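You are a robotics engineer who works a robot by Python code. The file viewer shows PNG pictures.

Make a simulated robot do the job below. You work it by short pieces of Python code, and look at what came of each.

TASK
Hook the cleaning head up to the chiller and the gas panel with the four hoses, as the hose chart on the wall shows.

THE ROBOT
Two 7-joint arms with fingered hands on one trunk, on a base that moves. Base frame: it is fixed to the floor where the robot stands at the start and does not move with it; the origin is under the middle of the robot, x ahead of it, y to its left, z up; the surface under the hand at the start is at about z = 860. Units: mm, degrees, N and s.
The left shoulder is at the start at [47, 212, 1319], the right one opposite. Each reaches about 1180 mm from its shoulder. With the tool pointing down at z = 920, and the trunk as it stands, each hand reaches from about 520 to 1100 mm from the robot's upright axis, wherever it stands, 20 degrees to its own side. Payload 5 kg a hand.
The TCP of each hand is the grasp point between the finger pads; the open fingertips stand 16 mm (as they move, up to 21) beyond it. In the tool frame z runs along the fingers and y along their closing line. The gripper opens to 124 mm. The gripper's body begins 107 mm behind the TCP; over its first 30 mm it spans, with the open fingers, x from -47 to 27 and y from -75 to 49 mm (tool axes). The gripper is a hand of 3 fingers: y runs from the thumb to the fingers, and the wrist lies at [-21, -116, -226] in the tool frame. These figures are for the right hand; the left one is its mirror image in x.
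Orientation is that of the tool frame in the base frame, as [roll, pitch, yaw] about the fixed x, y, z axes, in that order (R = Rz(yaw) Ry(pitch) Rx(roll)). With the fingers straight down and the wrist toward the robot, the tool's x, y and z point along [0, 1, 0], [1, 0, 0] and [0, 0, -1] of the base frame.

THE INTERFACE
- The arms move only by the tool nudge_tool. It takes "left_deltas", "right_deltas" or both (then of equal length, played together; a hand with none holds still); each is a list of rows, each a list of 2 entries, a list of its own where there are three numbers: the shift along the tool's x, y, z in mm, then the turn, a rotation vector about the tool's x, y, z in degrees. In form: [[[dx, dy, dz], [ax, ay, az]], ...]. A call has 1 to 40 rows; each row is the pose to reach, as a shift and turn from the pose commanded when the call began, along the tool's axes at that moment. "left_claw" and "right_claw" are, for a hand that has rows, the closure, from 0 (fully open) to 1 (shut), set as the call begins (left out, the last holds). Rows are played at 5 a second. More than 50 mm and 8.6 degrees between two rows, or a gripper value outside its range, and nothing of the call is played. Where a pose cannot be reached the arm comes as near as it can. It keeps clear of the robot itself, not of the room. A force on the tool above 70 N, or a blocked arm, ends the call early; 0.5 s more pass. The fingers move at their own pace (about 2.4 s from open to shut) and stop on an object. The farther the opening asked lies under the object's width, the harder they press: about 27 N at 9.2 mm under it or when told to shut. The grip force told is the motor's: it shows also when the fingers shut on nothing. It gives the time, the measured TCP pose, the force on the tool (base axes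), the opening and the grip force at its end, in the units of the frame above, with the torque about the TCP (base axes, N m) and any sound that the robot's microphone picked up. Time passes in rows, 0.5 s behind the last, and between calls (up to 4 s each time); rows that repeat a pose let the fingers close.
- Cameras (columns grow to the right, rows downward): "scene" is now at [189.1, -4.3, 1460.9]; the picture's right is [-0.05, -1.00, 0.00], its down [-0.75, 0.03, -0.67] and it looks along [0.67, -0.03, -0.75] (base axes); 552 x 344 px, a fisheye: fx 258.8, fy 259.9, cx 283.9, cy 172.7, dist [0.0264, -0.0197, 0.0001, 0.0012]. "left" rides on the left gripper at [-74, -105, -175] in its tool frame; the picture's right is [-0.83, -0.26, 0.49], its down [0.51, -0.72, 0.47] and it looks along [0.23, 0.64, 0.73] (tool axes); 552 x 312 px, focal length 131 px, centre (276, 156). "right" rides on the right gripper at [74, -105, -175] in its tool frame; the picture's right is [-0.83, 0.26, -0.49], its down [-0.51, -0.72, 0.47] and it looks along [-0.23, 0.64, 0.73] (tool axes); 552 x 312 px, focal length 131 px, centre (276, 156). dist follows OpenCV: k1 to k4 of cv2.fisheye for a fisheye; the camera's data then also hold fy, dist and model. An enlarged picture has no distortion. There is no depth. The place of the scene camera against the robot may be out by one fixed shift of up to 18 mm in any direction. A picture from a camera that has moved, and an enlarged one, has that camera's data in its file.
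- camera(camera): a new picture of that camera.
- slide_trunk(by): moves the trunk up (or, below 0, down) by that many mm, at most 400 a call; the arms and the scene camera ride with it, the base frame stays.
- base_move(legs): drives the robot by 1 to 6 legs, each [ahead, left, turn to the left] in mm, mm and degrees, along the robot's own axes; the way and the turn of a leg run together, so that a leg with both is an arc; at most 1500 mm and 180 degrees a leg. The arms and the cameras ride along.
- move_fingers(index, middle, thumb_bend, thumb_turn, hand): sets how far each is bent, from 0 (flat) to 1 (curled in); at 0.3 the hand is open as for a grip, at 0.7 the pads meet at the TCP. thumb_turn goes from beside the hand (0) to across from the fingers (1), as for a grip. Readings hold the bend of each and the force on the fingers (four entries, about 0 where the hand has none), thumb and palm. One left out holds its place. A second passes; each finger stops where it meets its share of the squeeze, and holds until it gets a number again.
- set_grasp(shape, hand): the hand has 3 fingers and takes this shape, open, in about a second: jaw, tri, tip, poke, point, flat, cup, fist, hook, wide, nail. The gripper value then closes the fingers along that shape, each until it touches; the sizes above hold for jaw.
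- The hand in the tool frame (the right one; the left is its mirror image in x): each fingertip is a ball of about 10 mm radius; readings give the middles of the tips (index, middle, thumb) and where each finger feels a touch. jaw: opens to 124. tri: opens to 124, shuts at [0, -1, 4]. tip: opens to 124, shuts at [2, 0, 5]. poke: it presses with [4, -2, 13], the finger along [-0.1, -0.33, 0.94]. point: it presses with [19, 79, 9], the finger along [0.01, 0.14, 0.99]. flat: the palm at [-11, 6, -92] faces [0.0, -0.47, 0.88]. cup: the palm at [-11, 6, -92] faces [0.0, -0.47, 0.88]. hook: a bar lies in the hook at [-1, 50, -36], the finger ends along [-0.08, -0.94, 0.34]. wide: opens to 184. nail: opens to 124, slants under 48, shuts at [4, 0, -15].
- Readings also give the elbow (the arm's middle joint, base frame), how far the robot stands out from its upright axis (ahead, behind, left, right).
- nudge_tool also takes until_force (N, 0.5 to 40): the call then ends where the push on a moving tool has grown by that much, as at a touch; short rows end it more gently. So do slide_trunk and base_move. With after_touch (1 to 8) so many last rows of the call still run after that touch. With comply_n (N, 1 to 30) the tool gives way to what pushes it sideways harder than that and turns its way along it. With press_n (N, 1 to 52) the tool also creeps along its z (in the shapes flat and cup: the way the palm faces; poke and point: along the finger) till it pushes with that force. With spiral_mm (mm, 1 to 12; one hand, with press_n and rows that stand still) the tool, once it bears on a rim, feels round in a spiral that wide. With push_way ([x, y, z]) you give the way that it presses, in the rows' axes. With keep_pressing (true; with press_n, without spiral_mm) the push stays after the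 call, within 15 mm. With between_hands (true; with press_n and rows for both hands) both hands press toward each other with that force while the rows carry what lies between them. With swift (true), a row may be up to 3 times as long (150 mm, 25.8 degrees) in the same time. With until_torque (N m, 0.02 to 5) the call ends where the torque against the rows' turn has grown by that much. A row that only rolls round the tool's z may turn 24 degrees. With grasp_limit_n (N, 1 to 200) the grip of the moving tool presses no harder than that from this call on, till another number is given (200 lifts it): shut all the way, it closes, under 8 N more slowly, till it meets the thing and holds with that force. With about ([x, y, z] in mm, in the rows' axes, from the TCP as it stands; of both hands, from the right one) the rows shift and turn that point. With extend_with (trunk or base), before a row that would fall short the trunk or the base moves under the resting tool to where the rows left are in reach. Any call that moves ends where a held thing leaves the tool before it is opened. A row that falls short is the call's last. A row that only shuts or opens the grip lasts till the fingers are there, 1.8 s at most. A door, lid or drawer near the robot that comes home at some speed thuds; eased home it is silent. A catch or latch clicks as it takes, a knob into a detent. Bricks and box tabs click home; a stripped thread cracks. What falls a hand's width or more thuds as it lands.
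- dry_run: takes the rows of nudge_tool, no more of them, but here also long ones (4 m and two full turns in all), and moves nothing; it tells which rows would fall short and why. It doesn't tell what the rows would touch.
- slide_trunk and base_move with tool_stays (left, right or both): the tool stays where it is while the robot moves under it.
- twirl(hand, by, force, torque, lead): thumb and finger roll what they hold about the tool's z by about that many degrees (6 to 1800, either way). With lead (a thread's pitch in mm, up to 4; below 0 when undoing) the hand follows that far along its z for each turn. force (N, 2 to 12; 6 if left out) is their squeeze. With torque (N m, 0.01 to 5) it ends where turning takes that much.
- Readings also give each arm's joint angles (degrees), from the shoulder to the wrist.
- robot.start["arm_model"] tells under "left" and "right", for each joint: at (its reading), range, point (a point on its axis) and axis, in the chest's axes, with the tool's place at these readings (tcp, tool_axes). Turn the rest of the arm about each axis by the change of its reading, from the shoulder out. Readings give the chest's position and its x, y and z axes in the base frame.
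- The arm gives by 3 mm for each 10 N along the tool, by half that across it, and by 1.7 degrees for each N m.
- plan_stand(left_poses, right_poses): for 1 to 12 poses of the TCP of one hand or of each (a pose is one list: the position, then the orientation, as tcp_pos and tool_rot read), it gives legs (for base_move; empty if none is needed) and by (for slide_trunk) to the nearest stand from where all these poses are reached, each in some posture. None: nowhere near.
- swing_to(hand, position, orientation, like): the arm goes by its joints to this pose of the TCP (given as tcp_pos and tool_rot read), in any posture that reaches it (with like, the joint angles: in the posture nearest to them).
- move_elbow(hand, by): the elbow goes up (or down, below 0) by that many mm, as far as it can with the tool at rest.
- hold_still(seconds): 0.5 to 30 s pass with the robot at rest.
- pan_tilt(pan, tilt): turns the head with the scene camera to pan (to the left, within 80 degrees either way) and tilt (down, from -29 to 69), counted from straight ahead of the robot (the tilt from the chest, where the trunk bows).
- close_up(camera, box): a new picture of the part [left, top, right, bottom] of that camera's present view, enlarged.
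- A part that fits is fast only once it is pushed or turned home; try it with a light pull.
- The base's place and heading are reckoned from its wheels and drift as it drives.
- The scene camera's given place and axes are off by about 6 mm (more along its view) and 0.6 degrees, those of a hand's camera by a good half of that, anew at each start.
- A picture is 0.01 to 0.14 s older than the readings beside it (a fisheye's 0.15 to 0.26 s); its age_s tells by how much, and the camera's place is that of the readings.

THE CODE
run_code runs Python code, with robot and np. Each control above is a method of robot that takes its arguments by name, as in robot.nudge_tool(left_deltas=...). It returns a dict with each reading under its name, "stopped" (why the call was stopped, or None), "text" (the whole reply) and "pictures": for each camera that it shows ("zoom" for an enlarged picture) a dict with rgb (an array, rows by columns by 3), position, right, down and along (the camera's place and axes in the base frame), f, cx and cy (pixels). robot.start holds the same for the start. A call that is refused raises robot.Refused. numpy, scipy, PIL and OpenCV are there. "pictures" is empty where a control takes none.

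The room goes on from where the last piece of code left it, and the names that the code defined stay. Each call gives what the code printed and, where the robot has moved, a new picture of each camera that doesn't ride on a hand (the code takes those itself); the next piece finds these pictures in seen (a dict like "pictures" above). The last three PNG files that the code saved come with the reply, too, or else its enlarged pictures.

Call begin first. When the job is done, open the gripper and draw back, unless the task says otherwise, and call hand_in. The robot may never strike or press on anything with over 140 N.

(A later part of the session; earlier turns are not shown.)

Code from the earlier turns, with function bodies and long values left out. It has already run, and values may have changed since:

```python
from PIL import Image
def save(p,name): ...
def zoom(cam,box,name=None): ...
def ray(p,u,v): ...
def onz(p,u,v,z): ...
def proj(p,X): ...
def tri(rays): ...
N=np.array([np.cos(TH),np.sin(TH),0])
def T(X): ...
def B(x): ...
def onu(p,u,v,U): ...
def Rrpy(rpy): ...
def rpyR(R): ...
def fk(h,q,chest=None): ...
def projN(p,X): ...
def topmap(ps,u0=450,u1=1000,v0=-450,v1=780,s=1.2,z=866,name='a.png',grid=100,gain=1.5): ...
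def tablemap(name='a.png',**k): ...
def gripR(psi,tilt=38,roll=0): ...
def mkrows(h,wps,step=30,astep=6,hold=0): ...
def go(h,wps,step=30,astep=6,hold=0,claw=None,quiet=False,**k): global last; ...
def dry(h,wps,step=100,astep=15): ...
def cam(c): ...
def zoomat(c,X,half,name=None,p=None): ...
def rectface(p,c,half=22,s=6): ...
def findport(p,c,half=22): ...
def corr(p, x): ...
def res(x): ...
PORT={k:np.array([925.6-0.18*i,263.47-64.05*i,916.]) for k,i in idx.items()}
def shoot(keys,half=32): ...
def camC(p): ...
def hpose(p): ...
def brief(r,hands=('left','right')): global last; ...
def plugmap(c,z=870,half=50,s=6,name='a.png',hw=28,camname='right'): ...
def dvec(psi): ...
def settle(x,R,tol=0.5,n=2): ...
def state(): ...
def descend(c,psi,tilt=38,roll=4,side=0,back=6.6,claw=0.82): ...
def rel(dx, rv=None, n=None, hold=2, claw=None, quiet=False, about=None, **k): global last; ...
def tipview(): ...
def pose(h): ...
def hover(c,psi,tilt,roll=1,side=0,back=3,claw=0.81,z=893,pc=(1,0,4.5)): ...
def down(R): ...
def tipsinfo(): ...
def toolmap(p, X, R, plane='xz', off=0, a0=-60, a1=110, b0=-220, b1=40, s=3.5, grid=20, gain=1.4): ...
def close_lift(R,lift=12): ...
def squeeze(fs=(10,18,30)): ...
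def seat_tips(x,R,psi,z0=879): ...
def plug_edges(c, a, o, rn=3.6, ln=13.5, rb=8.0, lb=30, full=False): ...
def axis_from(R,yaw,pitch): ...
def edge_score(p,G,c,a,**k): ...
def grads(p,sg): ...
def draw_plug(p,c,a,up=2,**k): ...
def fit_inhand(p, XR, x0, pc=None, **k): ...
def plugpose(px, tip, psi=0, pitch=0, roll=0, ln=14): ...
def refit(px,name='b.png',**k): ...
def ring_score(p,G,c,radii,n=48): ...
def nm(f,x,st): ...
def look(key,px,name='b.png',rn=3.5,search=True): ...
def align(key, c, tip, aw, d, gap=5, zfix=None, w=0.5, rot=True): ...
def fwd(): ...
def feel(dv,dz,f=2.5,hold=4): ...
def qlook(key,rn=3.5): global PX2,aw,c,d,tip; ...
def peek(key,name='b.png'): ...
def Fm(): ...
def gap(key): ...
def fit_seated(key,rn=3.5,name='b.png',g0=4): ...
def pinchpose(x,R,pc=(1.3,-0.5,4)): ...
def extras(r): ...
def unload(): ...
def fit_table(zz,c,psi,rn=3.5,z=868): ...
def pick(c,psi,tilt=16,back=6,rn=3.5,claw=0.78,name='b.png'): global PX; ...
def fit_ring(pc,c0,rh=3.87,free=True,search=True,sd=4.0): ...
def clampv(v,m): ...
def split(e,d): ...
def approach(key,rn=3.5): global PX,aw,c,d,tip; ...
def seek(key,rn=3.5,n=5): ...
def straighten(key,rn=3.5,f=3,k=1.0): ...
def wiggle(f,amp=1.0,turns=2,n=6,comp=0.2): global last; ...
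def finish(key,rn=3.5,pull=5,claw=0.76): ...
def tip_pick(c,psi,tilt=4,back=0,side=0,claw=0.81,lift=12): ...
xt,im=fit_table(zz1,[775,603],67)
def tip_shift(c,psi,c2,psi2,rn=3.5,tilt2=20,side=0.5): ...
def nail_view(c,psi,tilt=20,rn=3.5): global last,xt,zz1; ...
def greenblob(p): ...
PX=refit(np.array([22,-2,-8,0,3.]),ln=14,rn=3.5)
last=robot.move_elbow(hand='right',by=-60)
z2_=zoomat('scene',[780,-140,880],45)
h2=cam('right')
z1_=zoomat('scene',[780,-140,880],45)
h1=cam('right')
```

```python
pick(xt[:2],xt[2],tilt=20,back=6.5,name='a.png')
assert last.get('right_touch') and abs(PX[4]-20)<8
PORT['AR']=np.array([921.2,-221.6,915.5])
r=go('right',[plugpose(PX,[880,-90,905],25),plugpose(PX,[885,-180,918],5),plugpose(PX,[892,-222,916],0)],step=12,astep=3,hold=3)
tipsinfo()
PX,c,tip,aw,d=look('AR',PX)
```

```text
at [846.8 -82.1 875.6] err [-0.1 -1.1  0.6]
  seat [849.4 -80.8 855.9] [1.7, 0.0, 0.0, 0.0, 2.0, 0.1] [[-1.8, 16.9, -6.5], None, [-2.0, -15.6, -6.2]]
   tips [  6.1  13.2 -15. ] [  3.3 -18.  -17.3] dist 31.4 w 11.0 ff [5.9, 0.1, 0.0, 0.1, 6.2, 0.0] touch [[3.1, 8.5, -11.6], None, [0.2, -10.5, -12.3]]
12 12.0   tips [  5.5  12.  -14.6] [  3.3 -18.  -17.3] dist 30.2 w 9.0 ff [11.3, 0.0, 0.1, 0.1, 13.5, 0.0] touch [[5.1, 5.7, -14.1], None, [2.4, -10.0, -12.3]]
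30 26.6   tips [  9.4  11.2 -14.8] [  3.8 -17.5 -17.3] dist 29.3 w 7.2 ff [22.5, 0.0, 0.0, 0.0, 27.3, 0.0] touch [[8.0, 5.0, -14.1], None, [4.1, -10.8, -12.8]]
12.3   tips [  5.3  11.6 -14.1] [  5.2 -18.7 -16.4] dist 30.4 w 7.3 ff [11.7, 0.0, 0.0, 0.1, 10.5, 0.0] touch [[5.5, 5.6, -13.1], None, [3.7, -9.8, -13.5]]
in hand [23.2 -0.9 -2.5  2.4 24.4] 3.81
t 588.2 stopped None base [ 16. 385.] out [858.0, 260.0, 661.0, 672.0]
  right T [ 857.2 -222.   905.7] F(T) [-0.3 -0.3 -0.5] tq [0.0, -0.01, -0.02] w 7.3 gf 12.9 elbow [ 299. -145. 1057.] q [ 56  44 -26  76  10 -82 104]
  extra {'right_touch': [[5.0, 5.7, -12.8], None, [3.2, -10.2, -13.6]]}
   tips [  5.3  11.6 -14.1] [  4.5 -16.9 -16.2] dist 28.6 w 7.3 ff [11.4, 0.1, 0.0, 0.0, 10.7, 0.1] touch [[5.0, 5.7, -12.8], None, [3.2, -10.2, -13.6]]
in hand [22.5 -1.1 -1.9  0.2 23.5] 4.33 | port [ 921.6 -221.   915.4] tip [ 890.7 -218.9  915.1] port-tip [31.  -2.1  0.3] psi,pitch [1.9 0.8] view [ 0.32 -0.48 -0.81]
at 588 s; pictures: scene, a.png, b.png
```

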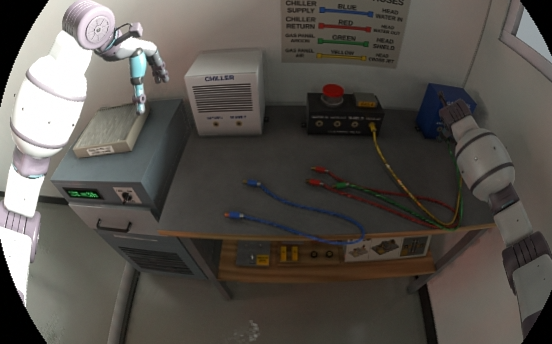

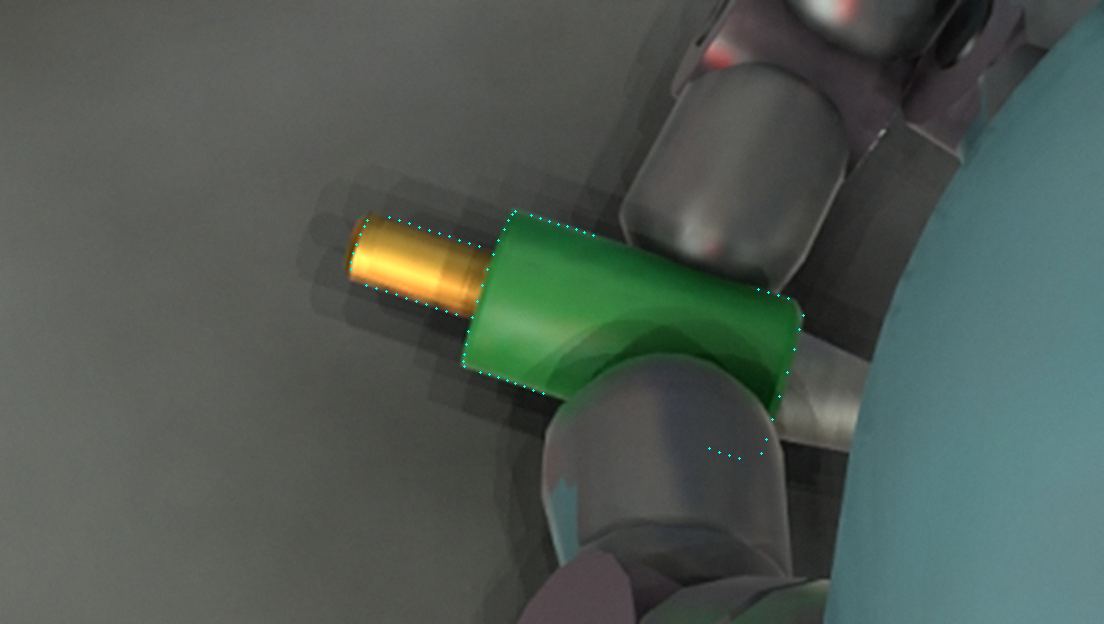

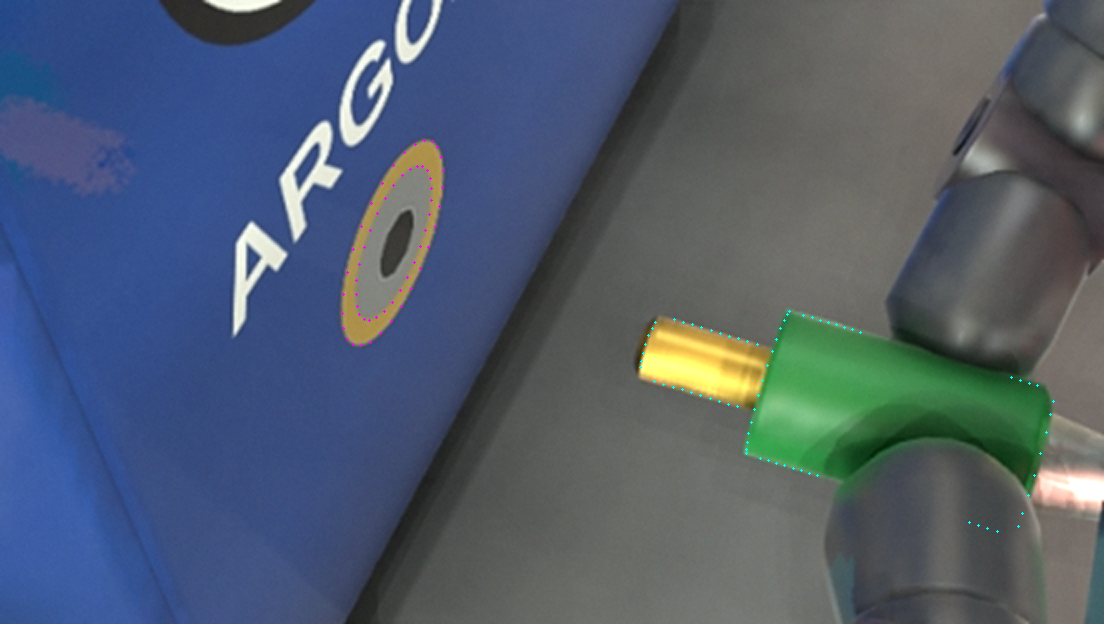

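```python
def servo(key,rn,gap,n=3,tol=0.45):
    global PX,c,tip,aw,d
    hist=[]
    for i in range(n):
        PX,c,tip,aw,d=look(key,PX,search=False,rn=rn)
        e=c-tip; assert np.linalg.norm(e[1:])<6 and 0<e[0]<13, e
        pv,al,ep,ea=split(e,d)
        if abs(ep)<tol and abs(ea)<0.9 and abs(e[0]-gap)<1.2: return e
        s_=pv*np.clip(ep,-2.5,2.5)+al*np.clip(ea*0.65,-2,2)
        rel(s_+[np.clip(e[0]-gap,-3,7),0,0],n=3,hold=2,quiet=True,until_force=4)
    return e
def approach(key,rn=3.5):
    assert np.linalg.norm(c-PORT[key])<9 and np.linalg.norm((c-tip)[1:])<14 and 8<(c-tip)[0]<45 and aw[0]>0.98
    PORT[key]=c.copy()
    X,R=pose('right'); rv=np.degrees(np.cross(aw,[1,0,0])); dx=c-tip-[8,0,0]
    r=rel(dx,rv=rv,n=max(2,int(np.linalg.norm(dx)/5)),hold=2,quiet=True,about=R.T@(B(tip)-X),until_force=5)
    servo(key,rn,2.5,n=4)
def tryhole(key,rn=3.5):
    r=rel([3,0,0],n=4,hold=7,press_n=2.5,push_way=fwd(),quiet=True)
    print('try: F',Fm().round(1),'TCP',T(pose('right')[0]).round(1))
    e=qlook(key,rn); return e
approach('AR'); e=tryhole('AR')
```

```text
in hand [22.6 -0.8 -1.5 -0.8 23.3] 3.95 | port [ 922.5 -221.3  915.4] tip [ 913.6 -221.9  914.5] port-tip [8.8 0.6 0.9] psi,pitch [1.  0.4] view [ 0.2  -0.49 -0.85]
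in hand [22.5 -0.8 -1.2 -1.  23.1] 4.12 | port [ 923.2 -221.2  915. ] tip [ 920.3 -221.1  914.7] port-tip [ 2.9 -0.1  0.3] psi,pitch [1.1 0.6] view [ 0.17 -0.5  -0.85]
try: F [-2.5 -0.  -0.3] TCP [ 888.7 -222.1  906.3]
in hand [21.7 -0.5 -0.3 -0.6 23.7] 3.77 | port [ 922.2 -222.4  914.9] tip [ 922.1 -222.1  915. ] port-tip [ 0.2 -0.4 -0.1] psi,pitch [0.7 0.1] view [ 0.16 -0.49 -0.86]
at 594 s; pictures: scene, b.png
```

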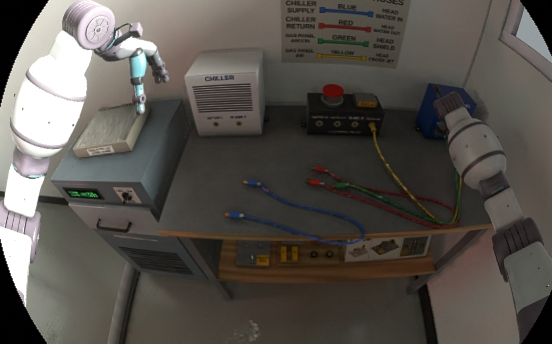

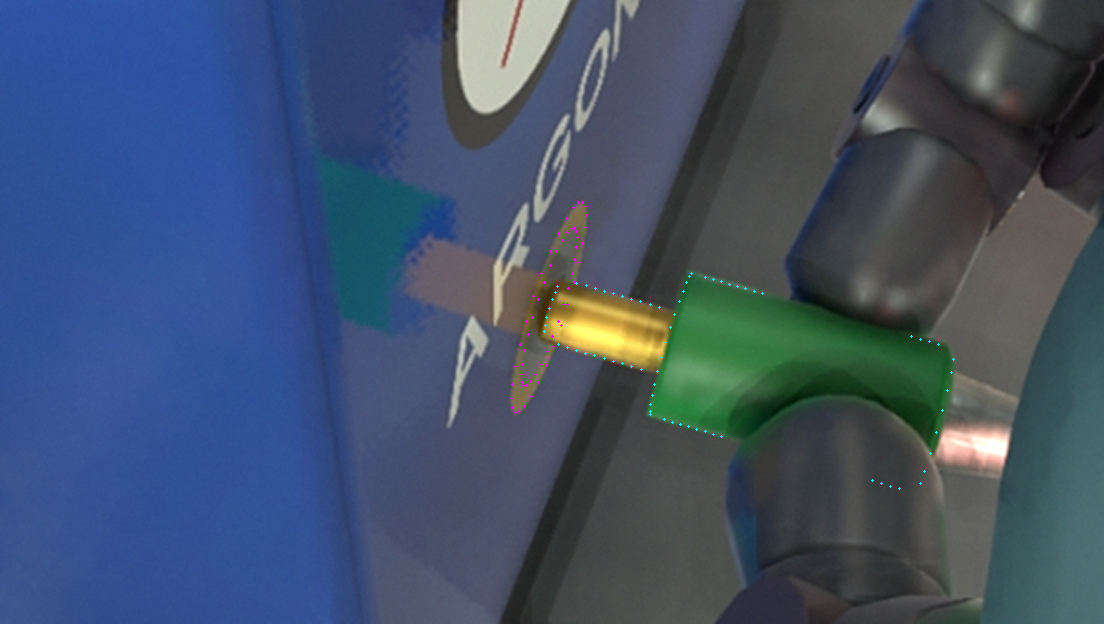

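```python
def retry(key,da,rn=3.5):
    e=c-tip; pv,al,ep,ea=split(e,d)
    s_=pv*np.clip(ep,-1.5,1.5)+al*da
    rel([-2.5,0,0],hold=1,quiet=True); rel(s_,hold=2,quiet=True)
    r=rel([2,0,0],n=3,hold=7,press_n=2.5,push_way=fwd(),quiet=True)
    print('retry',s_.round(1),'F',Fm().round(1),'TCP',T(pose('right')[0]).round(1))
    return qlook(key,rn)
e=retry('AR',1.8)
```

```text
retry [ 0.  -1.1 -1.4] F [-3.2 -0.4 -0.8] TCP [ 888.9 -223.9  903. ]
in hand [21.5 -1.8 -0.5 -4.7 24.4] 3.99 | port [ 922.5 -221.   913.8] tip [ 922.5 -220.3  911.3] port-tip [ 0.  -0.7  2.6] psi,pitch [ 4.5 -0.7] view [ 0.16 -0.5  -0.85]
at 598 s; pictures: scene, b.png
```

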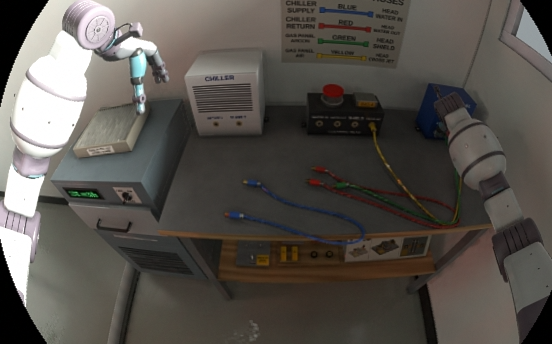

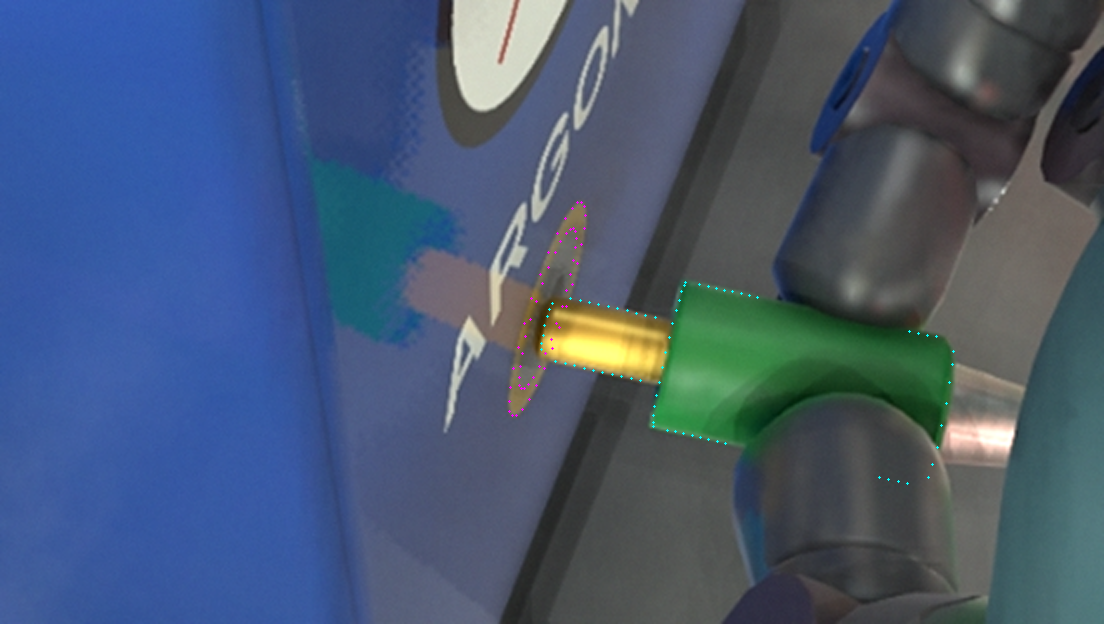

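```python
print(last['right_gripper_force']); tipsinfo()
rel([-4,0,0],hold=4,claw=1.0,grasp_limit_n=12,quiet=True); tipsinfo()
def servo(key,rn,gap,n=3,tol=0.4,bias=0):
    global PX,c,tip,aw,d
    for i in range(n):
        PX,c,tip,aw,d=look(key,PX,search=False,rn=rn)
        e=c-tip; assert np.linalg.norm(e[1:])<7 and 0<e[0]<13, e
        pv,al,ep,ea=split(e,d); ea+=bias
        if abs(ep)<tol and abs(ea)<0.8 and abs(e[0]-gap)<1.2: return e
        s_=pv*np.clip(ep,-2.5,2.5)+al*np.clip(ea*0.7,-2,2)
        rel(s_+[np.clip(e[0]-gap,-3,7),0,0],n=3,hold=2,quiet=True,until_force=4)
    return e
servo('AR',3.5,2.5,n=4,bias=1.8); e=tryhole('AR'); tipsinfo()
```

```text
26.9
   tips [  7.3  11.2 -14. ] [  3.2 -15.8 -16.1] dist 27.4 w 5.7 ff [24.9, 0.1, 0.0, 0.1, 25.4, 0.1] touch [[6.4, 5.0, -13.6], None, [3.9, -8.9, -13.9]]
   tips [  5.9  12.9 -15.2] [  4.6 -18.4 -15.4] dist 31.3 w 7.9 ff [6.0, 0.1, 0.0, 0.0, 5.9, 0.0] touch [[5.8, 5.7, -12.8], None, [3.3, -9.4, -14.5]]
in hand [21.9  0.3 -0.1  2.2 23.1] 3.84 | port [ 922.5 -220.9  914.8] tip [ 919.6 -223.9  911.7] port-tip [2.9 3.  3.1] psi,pitch [-1.8  0.6] view [ 0.17 -0.5  -0.85]
in hand [21.7  0.9  0.8  2.4 22.5] 3.91 | port [ 922.6 -221.2  915.7] tip [ 919.8 -223.8  912.9] port-tip [2.8 2.5 2.8] psi,pitch [-2.   1.2] view [ 0.17 -0.49 -0.85]
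in hand [21.5  1.2  1.3  2.2 22.7] 3.72 | port [ 922.7 -222.3  915. ] tip [ 920.3 -223.9  912.8] port-tip [2.3 1.6 2.3] psi,pitch [-1.8  1. ] view [ 0.17 -0.5  -0.85]
in hand [21.6  1.1  1.1  1.8 21.9] 3.83 | port [ 923.4 -221.3  915.1] tip [ 920.4 -222.6  914.9] port-tip [3.  1.3 0.3] psi,pitch [-1.4  1.7] view [ 0.17 -0.49 -0.85]
try: F [-3.3 -0.4 -0.3] TCP [ 889.4 -220.6  904. ]
in hand [20.6 -0.3  0.8 -2.7 24.3] 3.99 | port [ 923.1 -221.9  914.4] tip [ 923.1 -219.5  911.4] port-tip [-0.  -2.4  3. ] psi,pitch [ 2.6 -0.4] view [ 0.15 -0.5  -0.85]
   tips [  6.   12.  -13.3] [  2.6 -16.3 -16.7] dist 28.7 w 7.3 ff [10.9, 0.0, 0.1, 0.1, 10.4, 0.0] touch [[4.7, 5.7, -12.8], None, [3.4, -9.0, -14.3]]
at 607 s; pictures: scene, b.png
```

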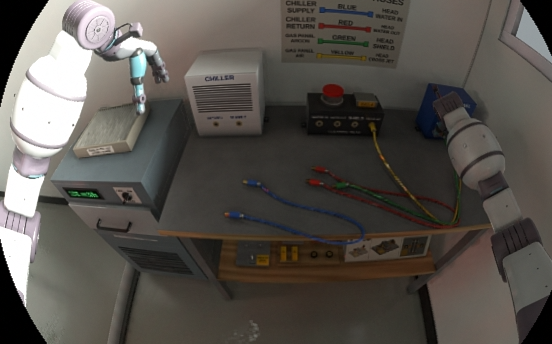

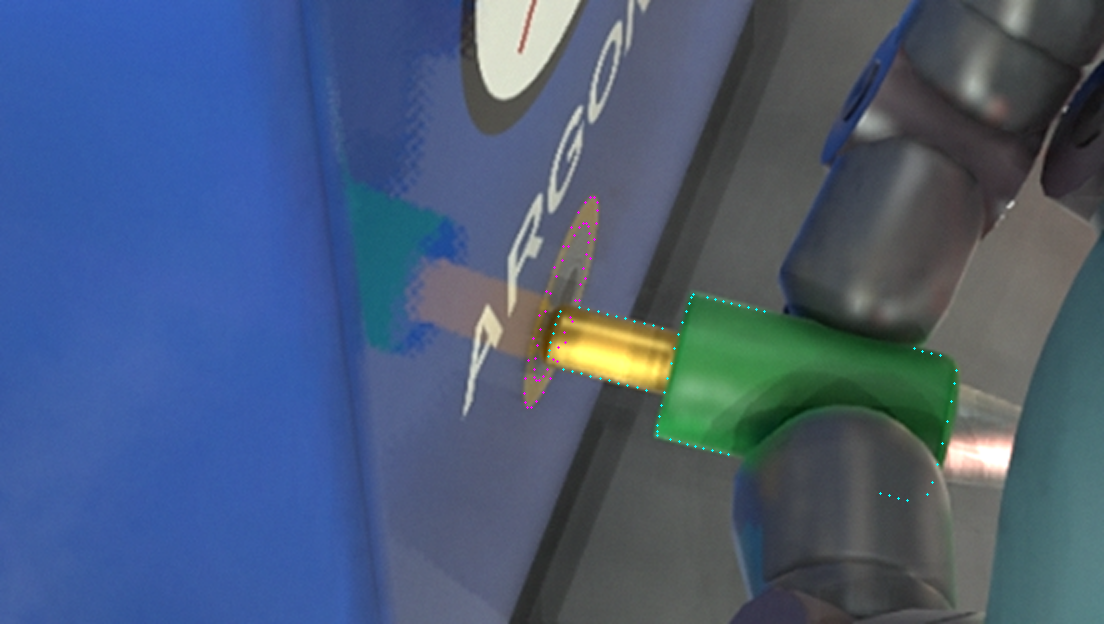

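```python
def slide(key,rn=3.5,bias=1.0,n=4,f=2.0,gain=0.8):
    e=c-tip
    for i in range(n):
        if e[0]<-1.2: print('entered'); return True
        assert np.linalg.norm(e[1:])<7
        pv,al,ep,ea=split(e,d)
        s_=pv*np.clip(ep*gain,-2,2)+al*np.clip((ea+bias)*0.7,-1.2,1.2)
        feel(round(float(s_[1]),2),round(float(s_[2]),2),f,hold=5); e=qlook(key,rn)
    return e[0]<-1.2
slide('AR',bias=1.5,n=3)
```

```text
feel (-1.76, 0.96) TCP [ 889.  -221.8  905.3] F [-2.   0.3 -0.3] gf 5.8 {}
in hand [20.3 -0.4  1.4 -1.5 24.4] 3.82 | port [ 921.  -221.8  914.5] tip [ 921.1 -221.   911.9] port-tip [-0.1 -0.8  2.6] psi,pitch [ 1.6 -0.7] view [ 0.16 -0.5  -0.85]
feel (-1.25, 0.99) TCP [ 889.2 -223.6  906.2] F [-1.9  0.3 -0.6] gf 7.2 {}
in hand [20.2 -0.1  1.3 -0.  24.4] 3.81 | port [ 922.6 -222.1  913.7] tip [ 922.6 -223.2  912.2] port-tip [-0.   1.1  1.5] psi,pitch [ 0.2 -0.6] view [ 0.15 -0.49 -0.86]
feel (0.27, 0.12) TCP [ 889.1 -223.5  906.1] F [-1.9 -0.1 -0.3] gf 5.8 {}
in hand [20.3 -0.1  0.9  2.4 22.8] 3.61 | port [ 922.5 -221.8  914.1] tip [ 922.4 -223.6  912.8] port-tip [0.  1.8 1.3] psi,pitch [-2.  1.] view [ 0.15 -0.49 -0.86]
at 612 s; pictures: scene, b.png
```

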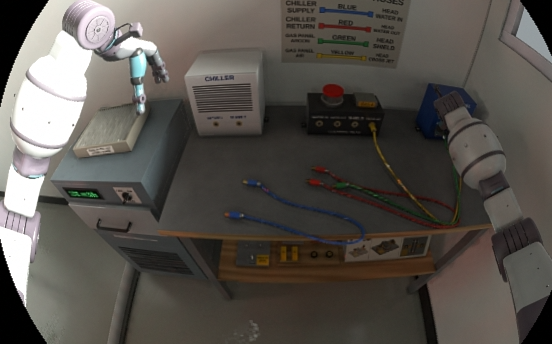

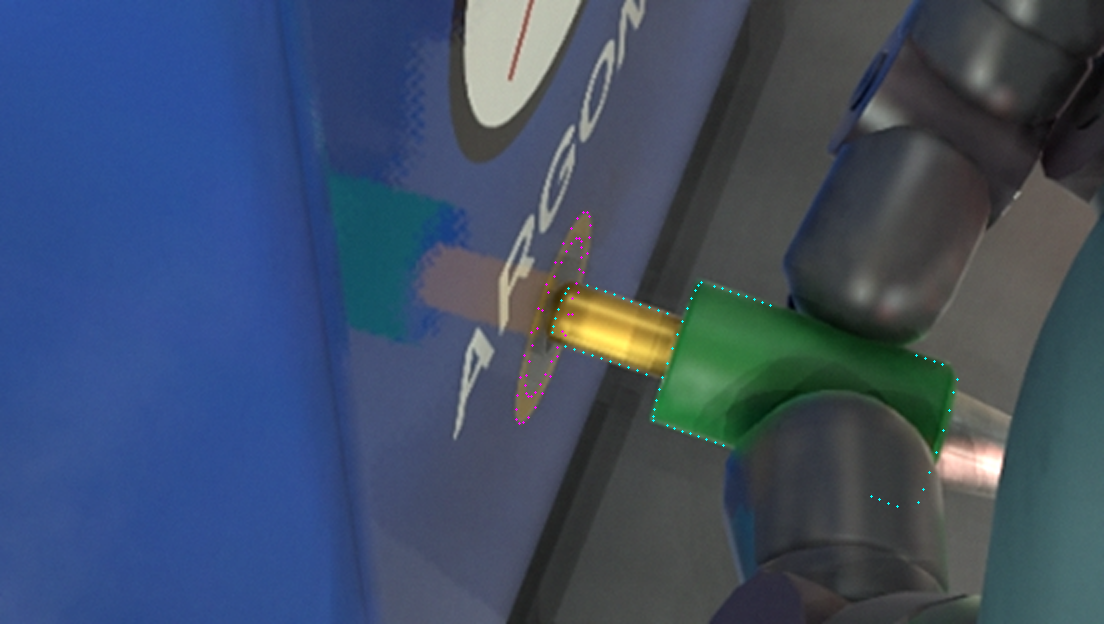

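```python
rel([0,0,0],hold=3,claw=1.0,grasp_limit_n=18,quiet=True); e=qlook('AR')
slide('AR',bias=4,n=3); tipsinfo()
```

```text
in hand [20.2  0.8  1.8  3.7 22.3] 3.63 | port [ 922.5 -221.9  914.1] tip [ 922.6 -224.9  912.1] port-tip [-0.1  3.1  2. ] psi,pitch [-3.2  1.5] view [ 0.15 -0.49 -0.86]
feel (0.9, -1.14) TCP [ 889.6 -223.2  905.2] F [-1.8 -0.1 -0.3] gf 14.6 {}
in hand [19.8  0.8  2.   3.6 22.3] 3.73 | port [ 922.  -222.8  914.8] tip [ 922.1 -224.8  911.8] port-tip [-0.1  1.9  2.9] psi,pitch [-3.   1.4] view [ 0.15 -0.49 -0.86]
feel (-0.02, -0.39) TCP [ 889.9 -223.1  904.9] F [-1.8 -0.1 -0.3] gf 15.2 {}
in hand [19.5  0.7  2.1  3.1 22.1] 3.67 | port [ 922.1 -222.8  914.7] tip [ 922.2 -224.5  911.4] port-tip [-0.1  1.6  3.3] psi,pitch [-2.6  1.6] view [ 0.15 -0.49 -0.86]
feel (-0.28, -0.13) TCP [ 889.6 -222.7  904.8] F [-2.7 -0.7 -0.4] gf 7.8 {}
in hand [19.9  0.9  2.   3.9 21.2] 3.77 | port [ 922.1 -223.   914.3] tip [ 922.1 -224.4  911.8] port-tip [-0.   1.4  2.5] psi,pitch [-3.3  2.5] view [ 0.15 -0.49 -0.86]
   tips [  6.6  12.5 -14.5] [  3.6 -16.9 -15.9] dist 29.6 w 5.3 ff [11.4, 0.1, 0.0, 0.0, 11.4, 0.1] touch [[3.3, 5.0, -8.9], None, [3.0, -8.3, -9.9]]
at 619 s; pictures: scene, b.png
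```

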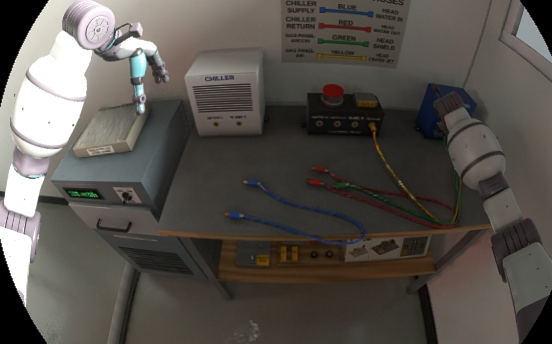

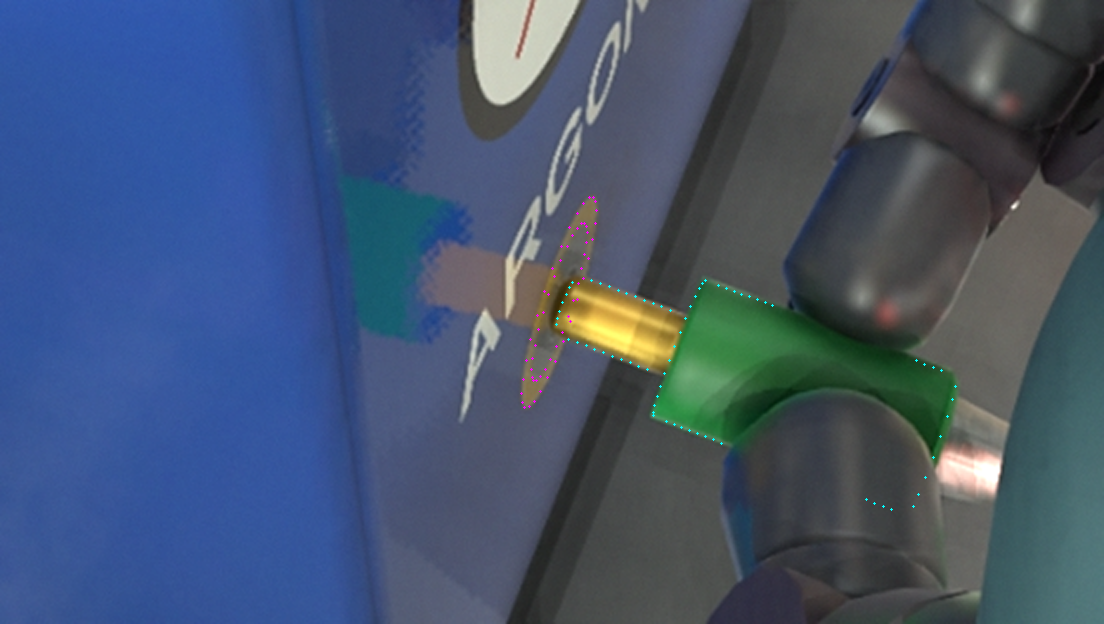

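```python
slide('AR',bias=0,n=4); tipsinfo(); zoomat('scene',PORT['AR'],14,'a.png');
```

```text
feel (0.58, 1.05) TCP [ 890.  -222.4  905.7] F [-2.6 -0.4 -0.5] gf 18.1 {}
in hand [19.5  1.2  2.4  3.9 22.2] 3.97 | port [ 923.8 -223.1  914.1] tip [ 923.9 -224.9  911.3] port-tip [-0.1  1.8  2.8] psi,pitch [-3.3  1.5] view [ 0.15 -0.49 -0.86]
feel (0.71, 0.98) TCP [ 888.5 -221.1  907.2] F [-2.1  0.  -0.5] gf 14.7 {}
in hand [19.8  0.1  1.1  3.3 22.4] 3.9 | port [ 921.4 -222.   914.1] tip [ 921.  -221.7  914.3] port-tip [ 0.3 -0.3 -0.2] psi,pitch [-2.8  1.2] view [ 0.15 -0.5  -0.85]
feel (-0.2, -0.14) TCP [ 888.5 -220.6  906.9] F [-1.4  0.1 -0.2] gf 8.7 {}
in hand [19.2  1.4  2.7  3.3 20.9] 3.85 | port [ 921.3 -221.8  914.3] tip [ 921.3 -222.6  912.5] port-tip [0.  0.8 1.8] psi,pitch [-2.8  2.7] view [ 0.15 -0.5  -0.85]
feel (0.44, 1.13) TCP [ 888.3 -221.3  907.6] F [-2.6 -0.3 -1.1] gf 17.5 {}
in hand [20.  -0.4  0.7  2.3 23.4] 3.71 | port [ 921.3 -221.8  914.4] tip [ 920.9 -221.3  914.8] port-tip [ 0.4 -0.6 -0.4] psi,pitch [-1.9  0.2] view [ 0.15 -0.49 -0.86]
   tips [  6.8  12.5 -14.2] [  4.4 -16.5 -16.2] dist 29.2 w 5.0 ff [16.0, 0.1, 0.0, 0.0, 15.5, 0.1] touch [[4.9, 4.9, -8.2], None, [4.0, -8.7, -8.4]]
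at 626 s; pictures: scene, b.png, a.png
```

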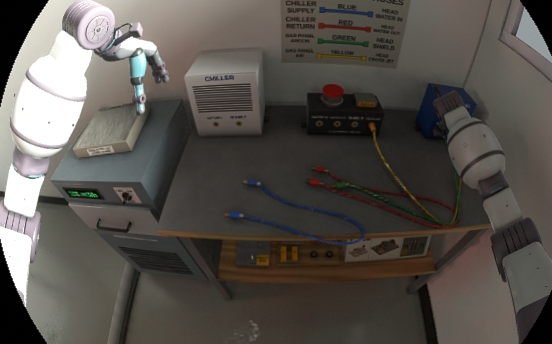

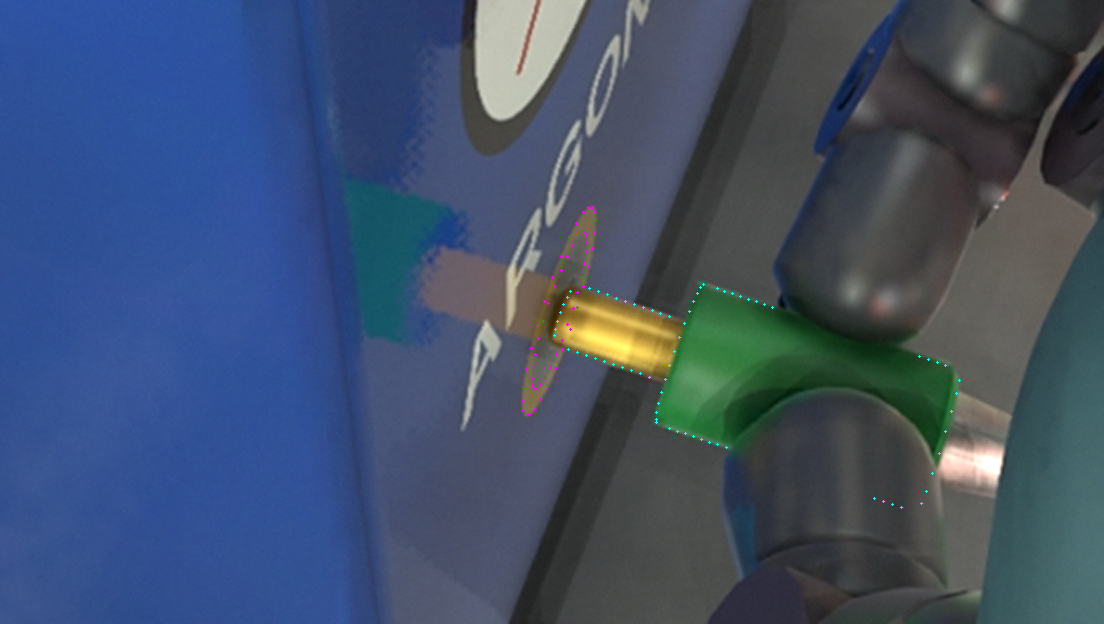

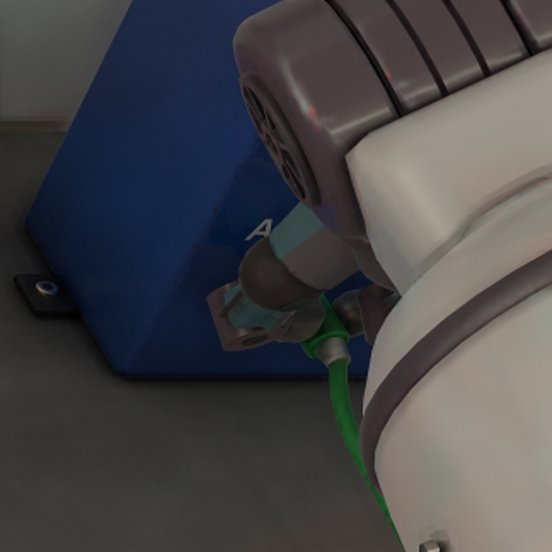

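```python
def scan(key,da,rn=3.5,f=3.0,dith=0.7,n=8):
    global last
    e=c-tip; pv,al,ep,ea=split(e,d); X,R=pose('right')
    s_=pv*np.clip(ep*0.8,-1.5,1.5)+al*da
    pts=[s_*(i+1)/n+pv*dith*[1,1,-1,-1][i%4]*(i<n-1) for i in range(n)]+[s_]*4
    r=robot.nudge_tool(right_deltas=[[(R.T@B(q)).tolist(),[0,0,0]] for q in pts],press_n=f,push_way=[float(v) for v in R.T@N]); last=r
    e=qlook(key,rn); pv,al,ep,ea=split(e,d)
    print('scan',da,'F',Fm().round(1),'gf',r['right_gripper_force'],'TCP',T(pose('right')[0]).round(1),'ep %.1f ea %.1f ea* %.1f'%(ep,ea,ea+(0.5-e[0])/d[0]))
    return e
rel([0,0,0],hold=3,claw=1.0,grasp_limit_n=200,quiet=True); e=qlook('AR')
for i in range(3):
    e=scan('AR',1.5)
    if e[0]<-1.2: break
tipsinfo()
```

```text
in hand [19.6  0.4  0.8  4.5 22.9] 3.58 | port [ 922.7 -222.3  914.6] tip [ 922.4 -222.6  914.9] port-tip [ 0.4  0.3 -0.3] psi,pitch [-3.9  0.8] view [ 0.15 -0.49 -0.86]
in hand [19.3  0.8  1.3  4.1 22.2] 3.77 | port [ 923.8 -222.2  914.5] tip [ 923.7 -222.7  913. ] port-tip [0.2 0.5 1.5] psi,pitch [-3.5  1.4] view [ 0.14 -0.5  -0.86]
scan 1.5 F [-2.7 -0.1 -0.5] gf 27.2 TCP [ 890.8 -220.8  906. ] ep 0.3 ea -1.5 ea* 0.9
in hand [18.7  0.4  0.5  4.2 21.7] 3.78 | port [ 923.8 -221.5  913.8] tip [ 923.6 -222.6  912.2] port-tip [0.1 1.1 1.6] psi,pitch [-3.6  2. ] view [ 0.14 -0.5  -0.85]
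scan 1.5 F [-2.4 -0.  -0.8] gf 24.4 TCP [ 891.7 -221.7  904.6] ep -0.2 ea -1.9 ea* 0.6
in hand [22.9  1.   3.   5.1 23.8] 2.67 | port [ 922.7 -223.1  915.3] tip [ 930.  -225.9  910.8] port-tip [-7.3  2.8  4.5] psi,pitch [-4.4 -0.1] view [ 0.13 -0.49 -0.86]
scan 1.5 F [-1.9 -0.7 -1.2] gf 12.7 TCP [ 893.5 -223.3  904.3] ep -0.2 ea -5.3 ea* 53.7
   tips [  6.6  12.1 -14.1] [  4.3 -16.5 -16.2] dist 28.8 w 5.1 ff [11.9, 0.1, 0.1, 0.0, 12.7, 0.0] touch [[4.7, 6.5, -7.7], None, [1.8, -9.1, -7.8]]
at 635 s; pictures: scene, b.png
```

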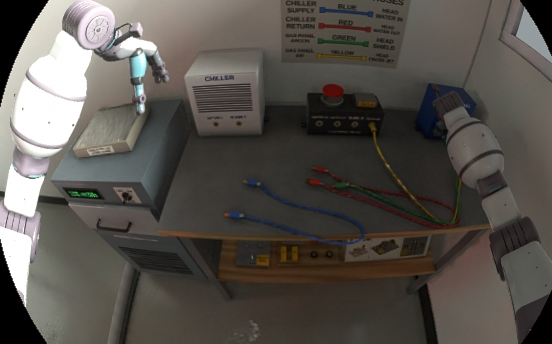

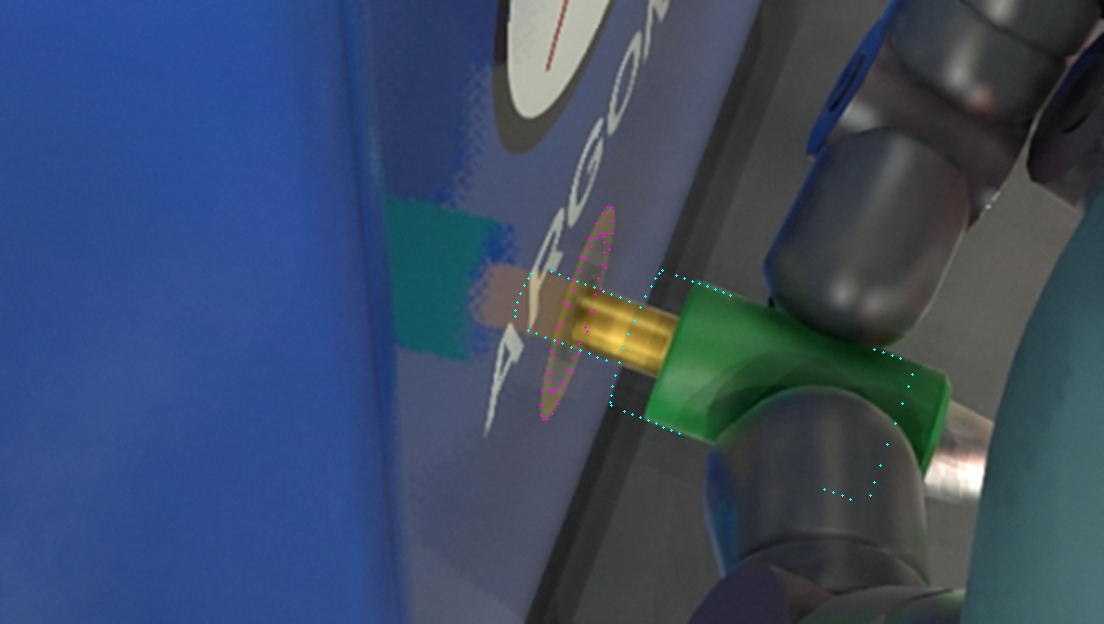

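```python
PX=np.array([18.7,0.4,0.5,4.2,21.7]); X,R=pose('right')
aw=T(axis_from(R,PX[3],PX[4])); tip=T(X+R@PX[:3])+14*aw
rv=np.array([0,2.5,3.3])
r=rel([0,-0.2,-0.3],rv=rv,n=5,hold=4,quiet=True,about=R.T@(B(tip)-X),press_n=4,push_way=fwd()); print(Fm())
wiggle(9,0.8); peek('AR','a.png')
wiggle(13,1.3); peek('AR','b.png'); tipsinfo()
```

```text
[-2.31 -0.73 -0.75]
wiggle 9 TCP [ 898.8 -225.3  904.6] F [-8.2  0.6 -0.5] gf 26.6 tips x 6.6 4.1 {} 
wiggle 13 TCP [ 900.  -225.2  905.3] F [-13.    0.2   0.2] gf 26.8 tips x 6.6 4.1 {} 
   tips [  6.6  12.1 -14.1] [  4.1 -15.8 -16.1] dist 28.1 w 4.0 ff [25.0, 0.0, 0.0, 0.1, 26.0, 0.0] touch [[3.6, 5.0, -7.5], None, [3.5, -8.6, -8.1]]
at 644 s; pictures: scene, a.png, b.png
```

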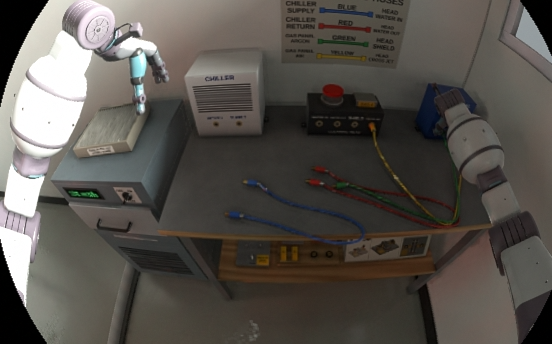

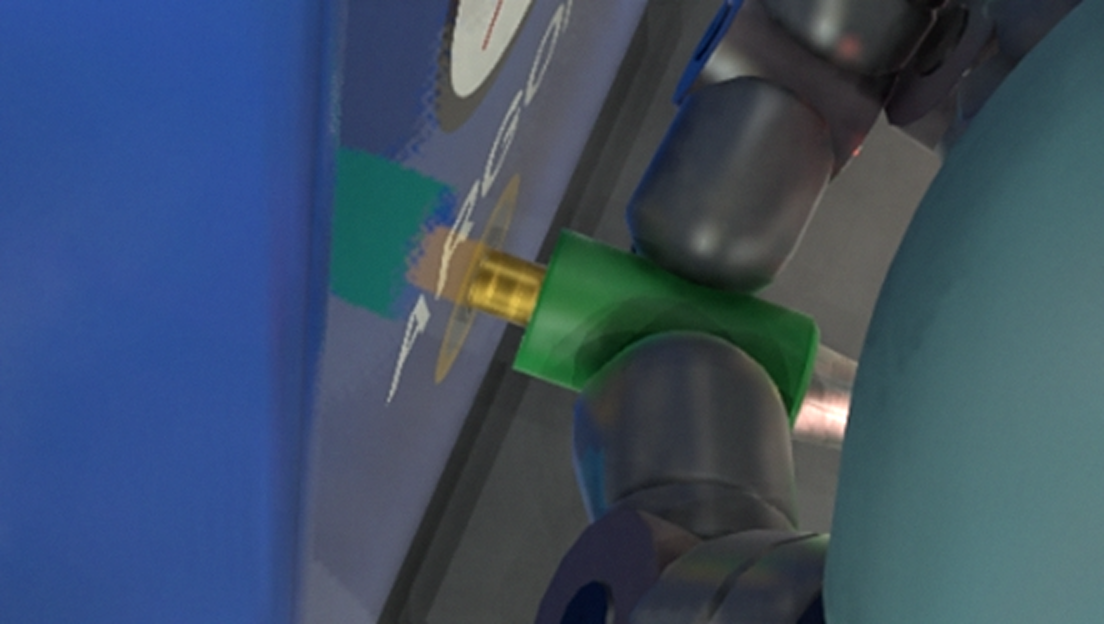

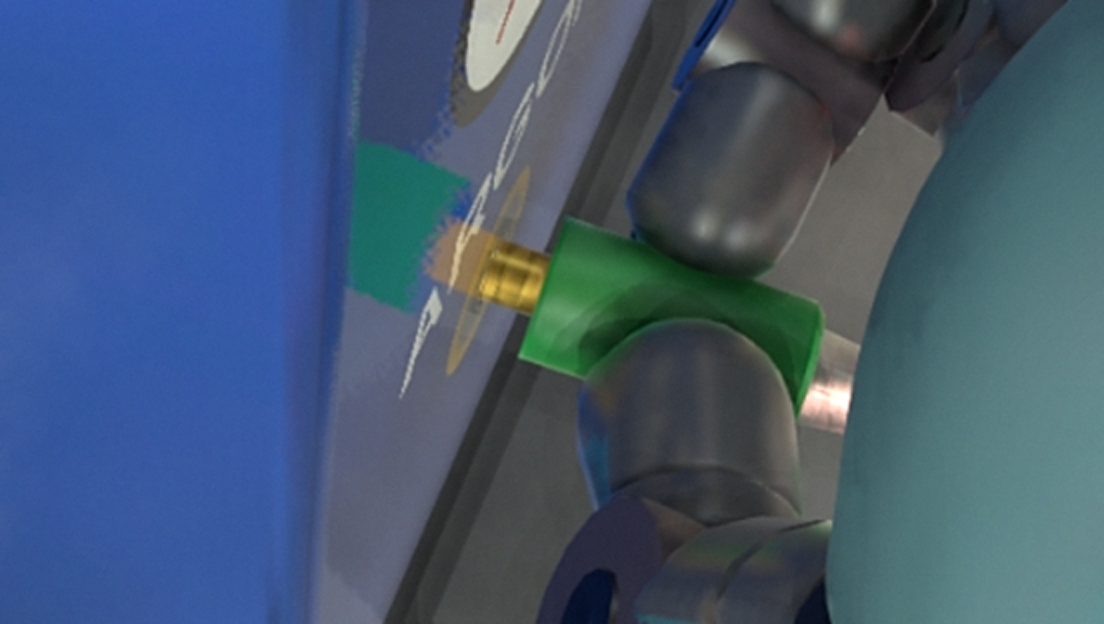

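```python
def drive(key,n=3,f=14,amp=2.0):
    for i in range(n):
        r=wiggle(f,amp,turns=2,n=8)
        if extras(r) or r['stopped']: break
    peek(key); tipsinfo()
drive('AR',2)
```

```text
wiggle 14 TCP [ 901.8 -224.6  905. ] F [-14.2   1.2   0.4] gf 27.5 tips x 6.6 4.1 {} 
wiggle 14 TCP [ 902.  -225.3  905.9] F [-13.9   1.1  -0.5] gf 27.4 tips x 6.6 4.1 {} 
   tips [  6.6  12.1 -14.1] [  4.1 -15.8 -16.1] dist 28.1 w 5.4 ff [24.9, 0.1, 0.0, 0.0, 26.1, 0.1] touch [[6.1, 4.6, -8.2], None, [2.2, -8.9, -9.4]]
at 653 s; pictures: scene, b.png
```

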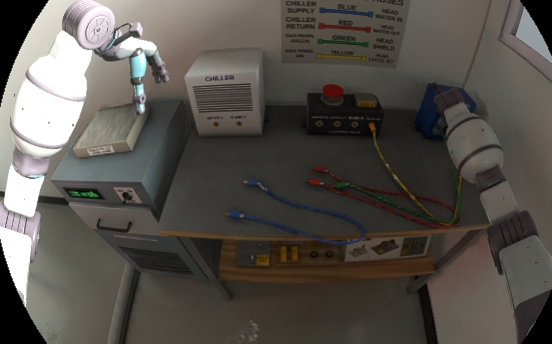

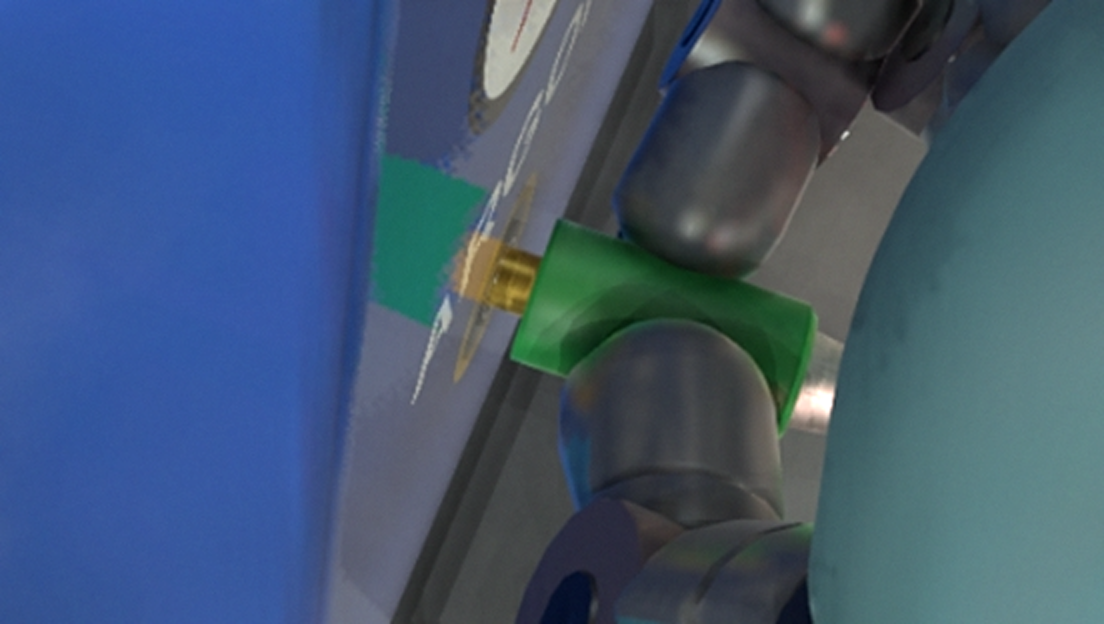

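```python
drive('AR',1,amp=3.0)
```

```text
wiggle 14 TCP [ 905.2 -224.9  905.8] F [-13.3   1.4   0.9] gf 26.9 tips x 6.6 1.5 {} 
   tips [  6.6  12.1 -14.1] [  1.5 -16.2 -16.7] dist 28.9 w 5.4 ff [25.3, 0.0, 0.0, 0.0, 27.5, 0.0] touch [[2.4, 3.9, -7.9], None, [0.4, -9.4, -9.4]]
at 657 s; pictures: scene, b.png
```

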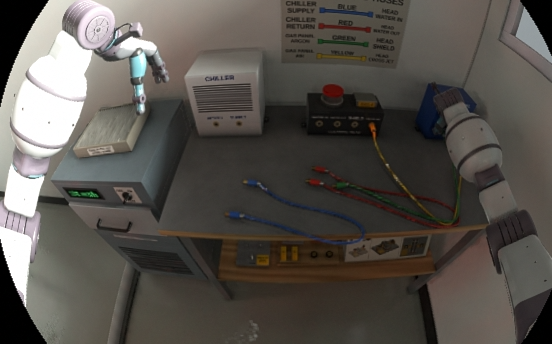

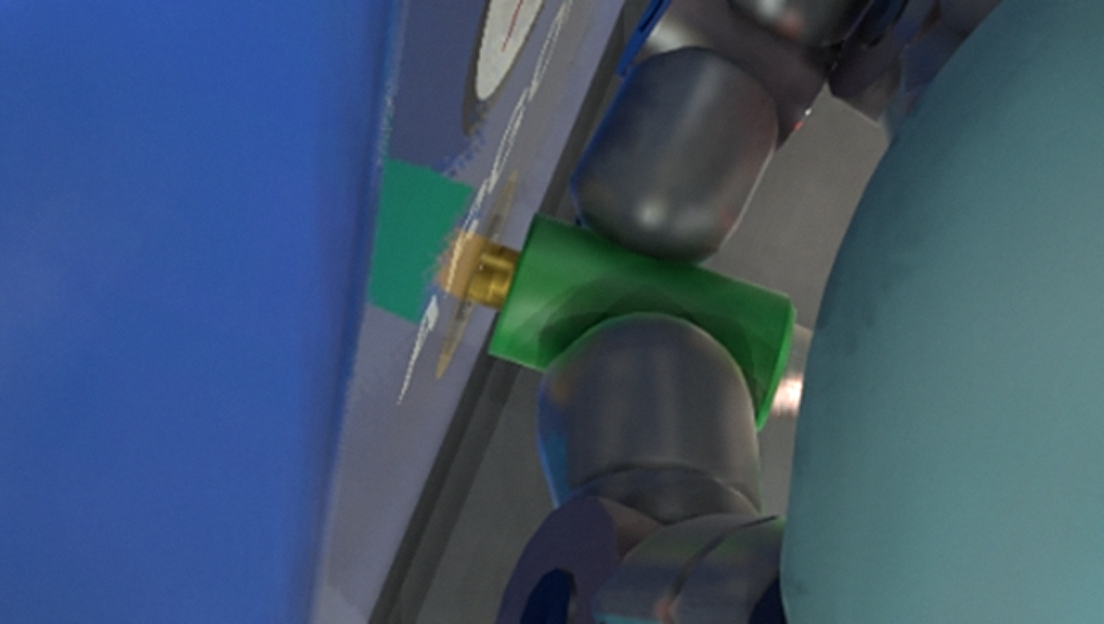

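```python
def release(claw=0.78):
    unload(); rel([0,0,0],hold=7,claw=claw,quiet=True)
    rel([-10,0,14],hold=0,quiet=True,until_force=6); r=rel([-40,0,22],hold=2,quiet=True)
release(); cs,xs=fit_seated('AR',name='a.png')
def shoulder(key,cs,xs,rn=3.5,tilt=58):
    global last
    rel([-10,0,15],hold=0,quiet=True)
    last=robot.set_grasp(shape='tip',hand='right')
    Rp=gripR(-3,tilt)
    go('right',[pinchpose(cs+[-70,0,32],Rp)],hold=7,claw=0.77,quiet=True)
    c2,x2=fit_seated(key,rn,name=None); assert np.linalg.norm(c2-cs)<5
    cm=(c2+cs)/2; a=axis_from(np.eye(3),np.clip(xs[1],-3,3)*0.7,np.clip(xs[2],-4,4)*0.7)
    xp,_=pinchpose(cm-a*(xs[0]+39.5)+[0,0,-0.5],Rp)
    go('right',[(xp+[-3,0,14],Rp),(xp,Rp)],step=8,hold=2,quiet=True,until_force=6); settle(xp,Rp,tol=1.5,n=1)
    r=rel([0,0,0],hold=8,claw=1.0,grasp_limit_n=6,quiet=True); tipsinfo(); print(Fm())
    peek(key)
if 2<xs[0]<8: shoulder('AR',cs,xs)
```

```text
unloaded [ 1.5 -0.6  1.7]
AR port [ 921.7 -219.8  915.4] gap,yaw,pitch [3.9 0.7 0.9] 3.26
AR port [ 921.3 -220.   916.1] gap,yaw,pitch [-1.2  0.   0.4] 3.45
at [ 873.1 -219.6  914.9] err [-0.9  1.  -0.9]
   tips [ 3.1 12.7  4.5] [  0.9 -12.    2.7] dist 24.9 w 4.5 ff [5.5, 0.0, 0.0, 0.1, 2.3, 0.1] touch [[2.9, 6.1, 5.9], None, [0.3, -2.2, 5.1]]
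[-0.47 -0.4   0.08]
at 675 s; pictures: scene, a.png, b.png
```

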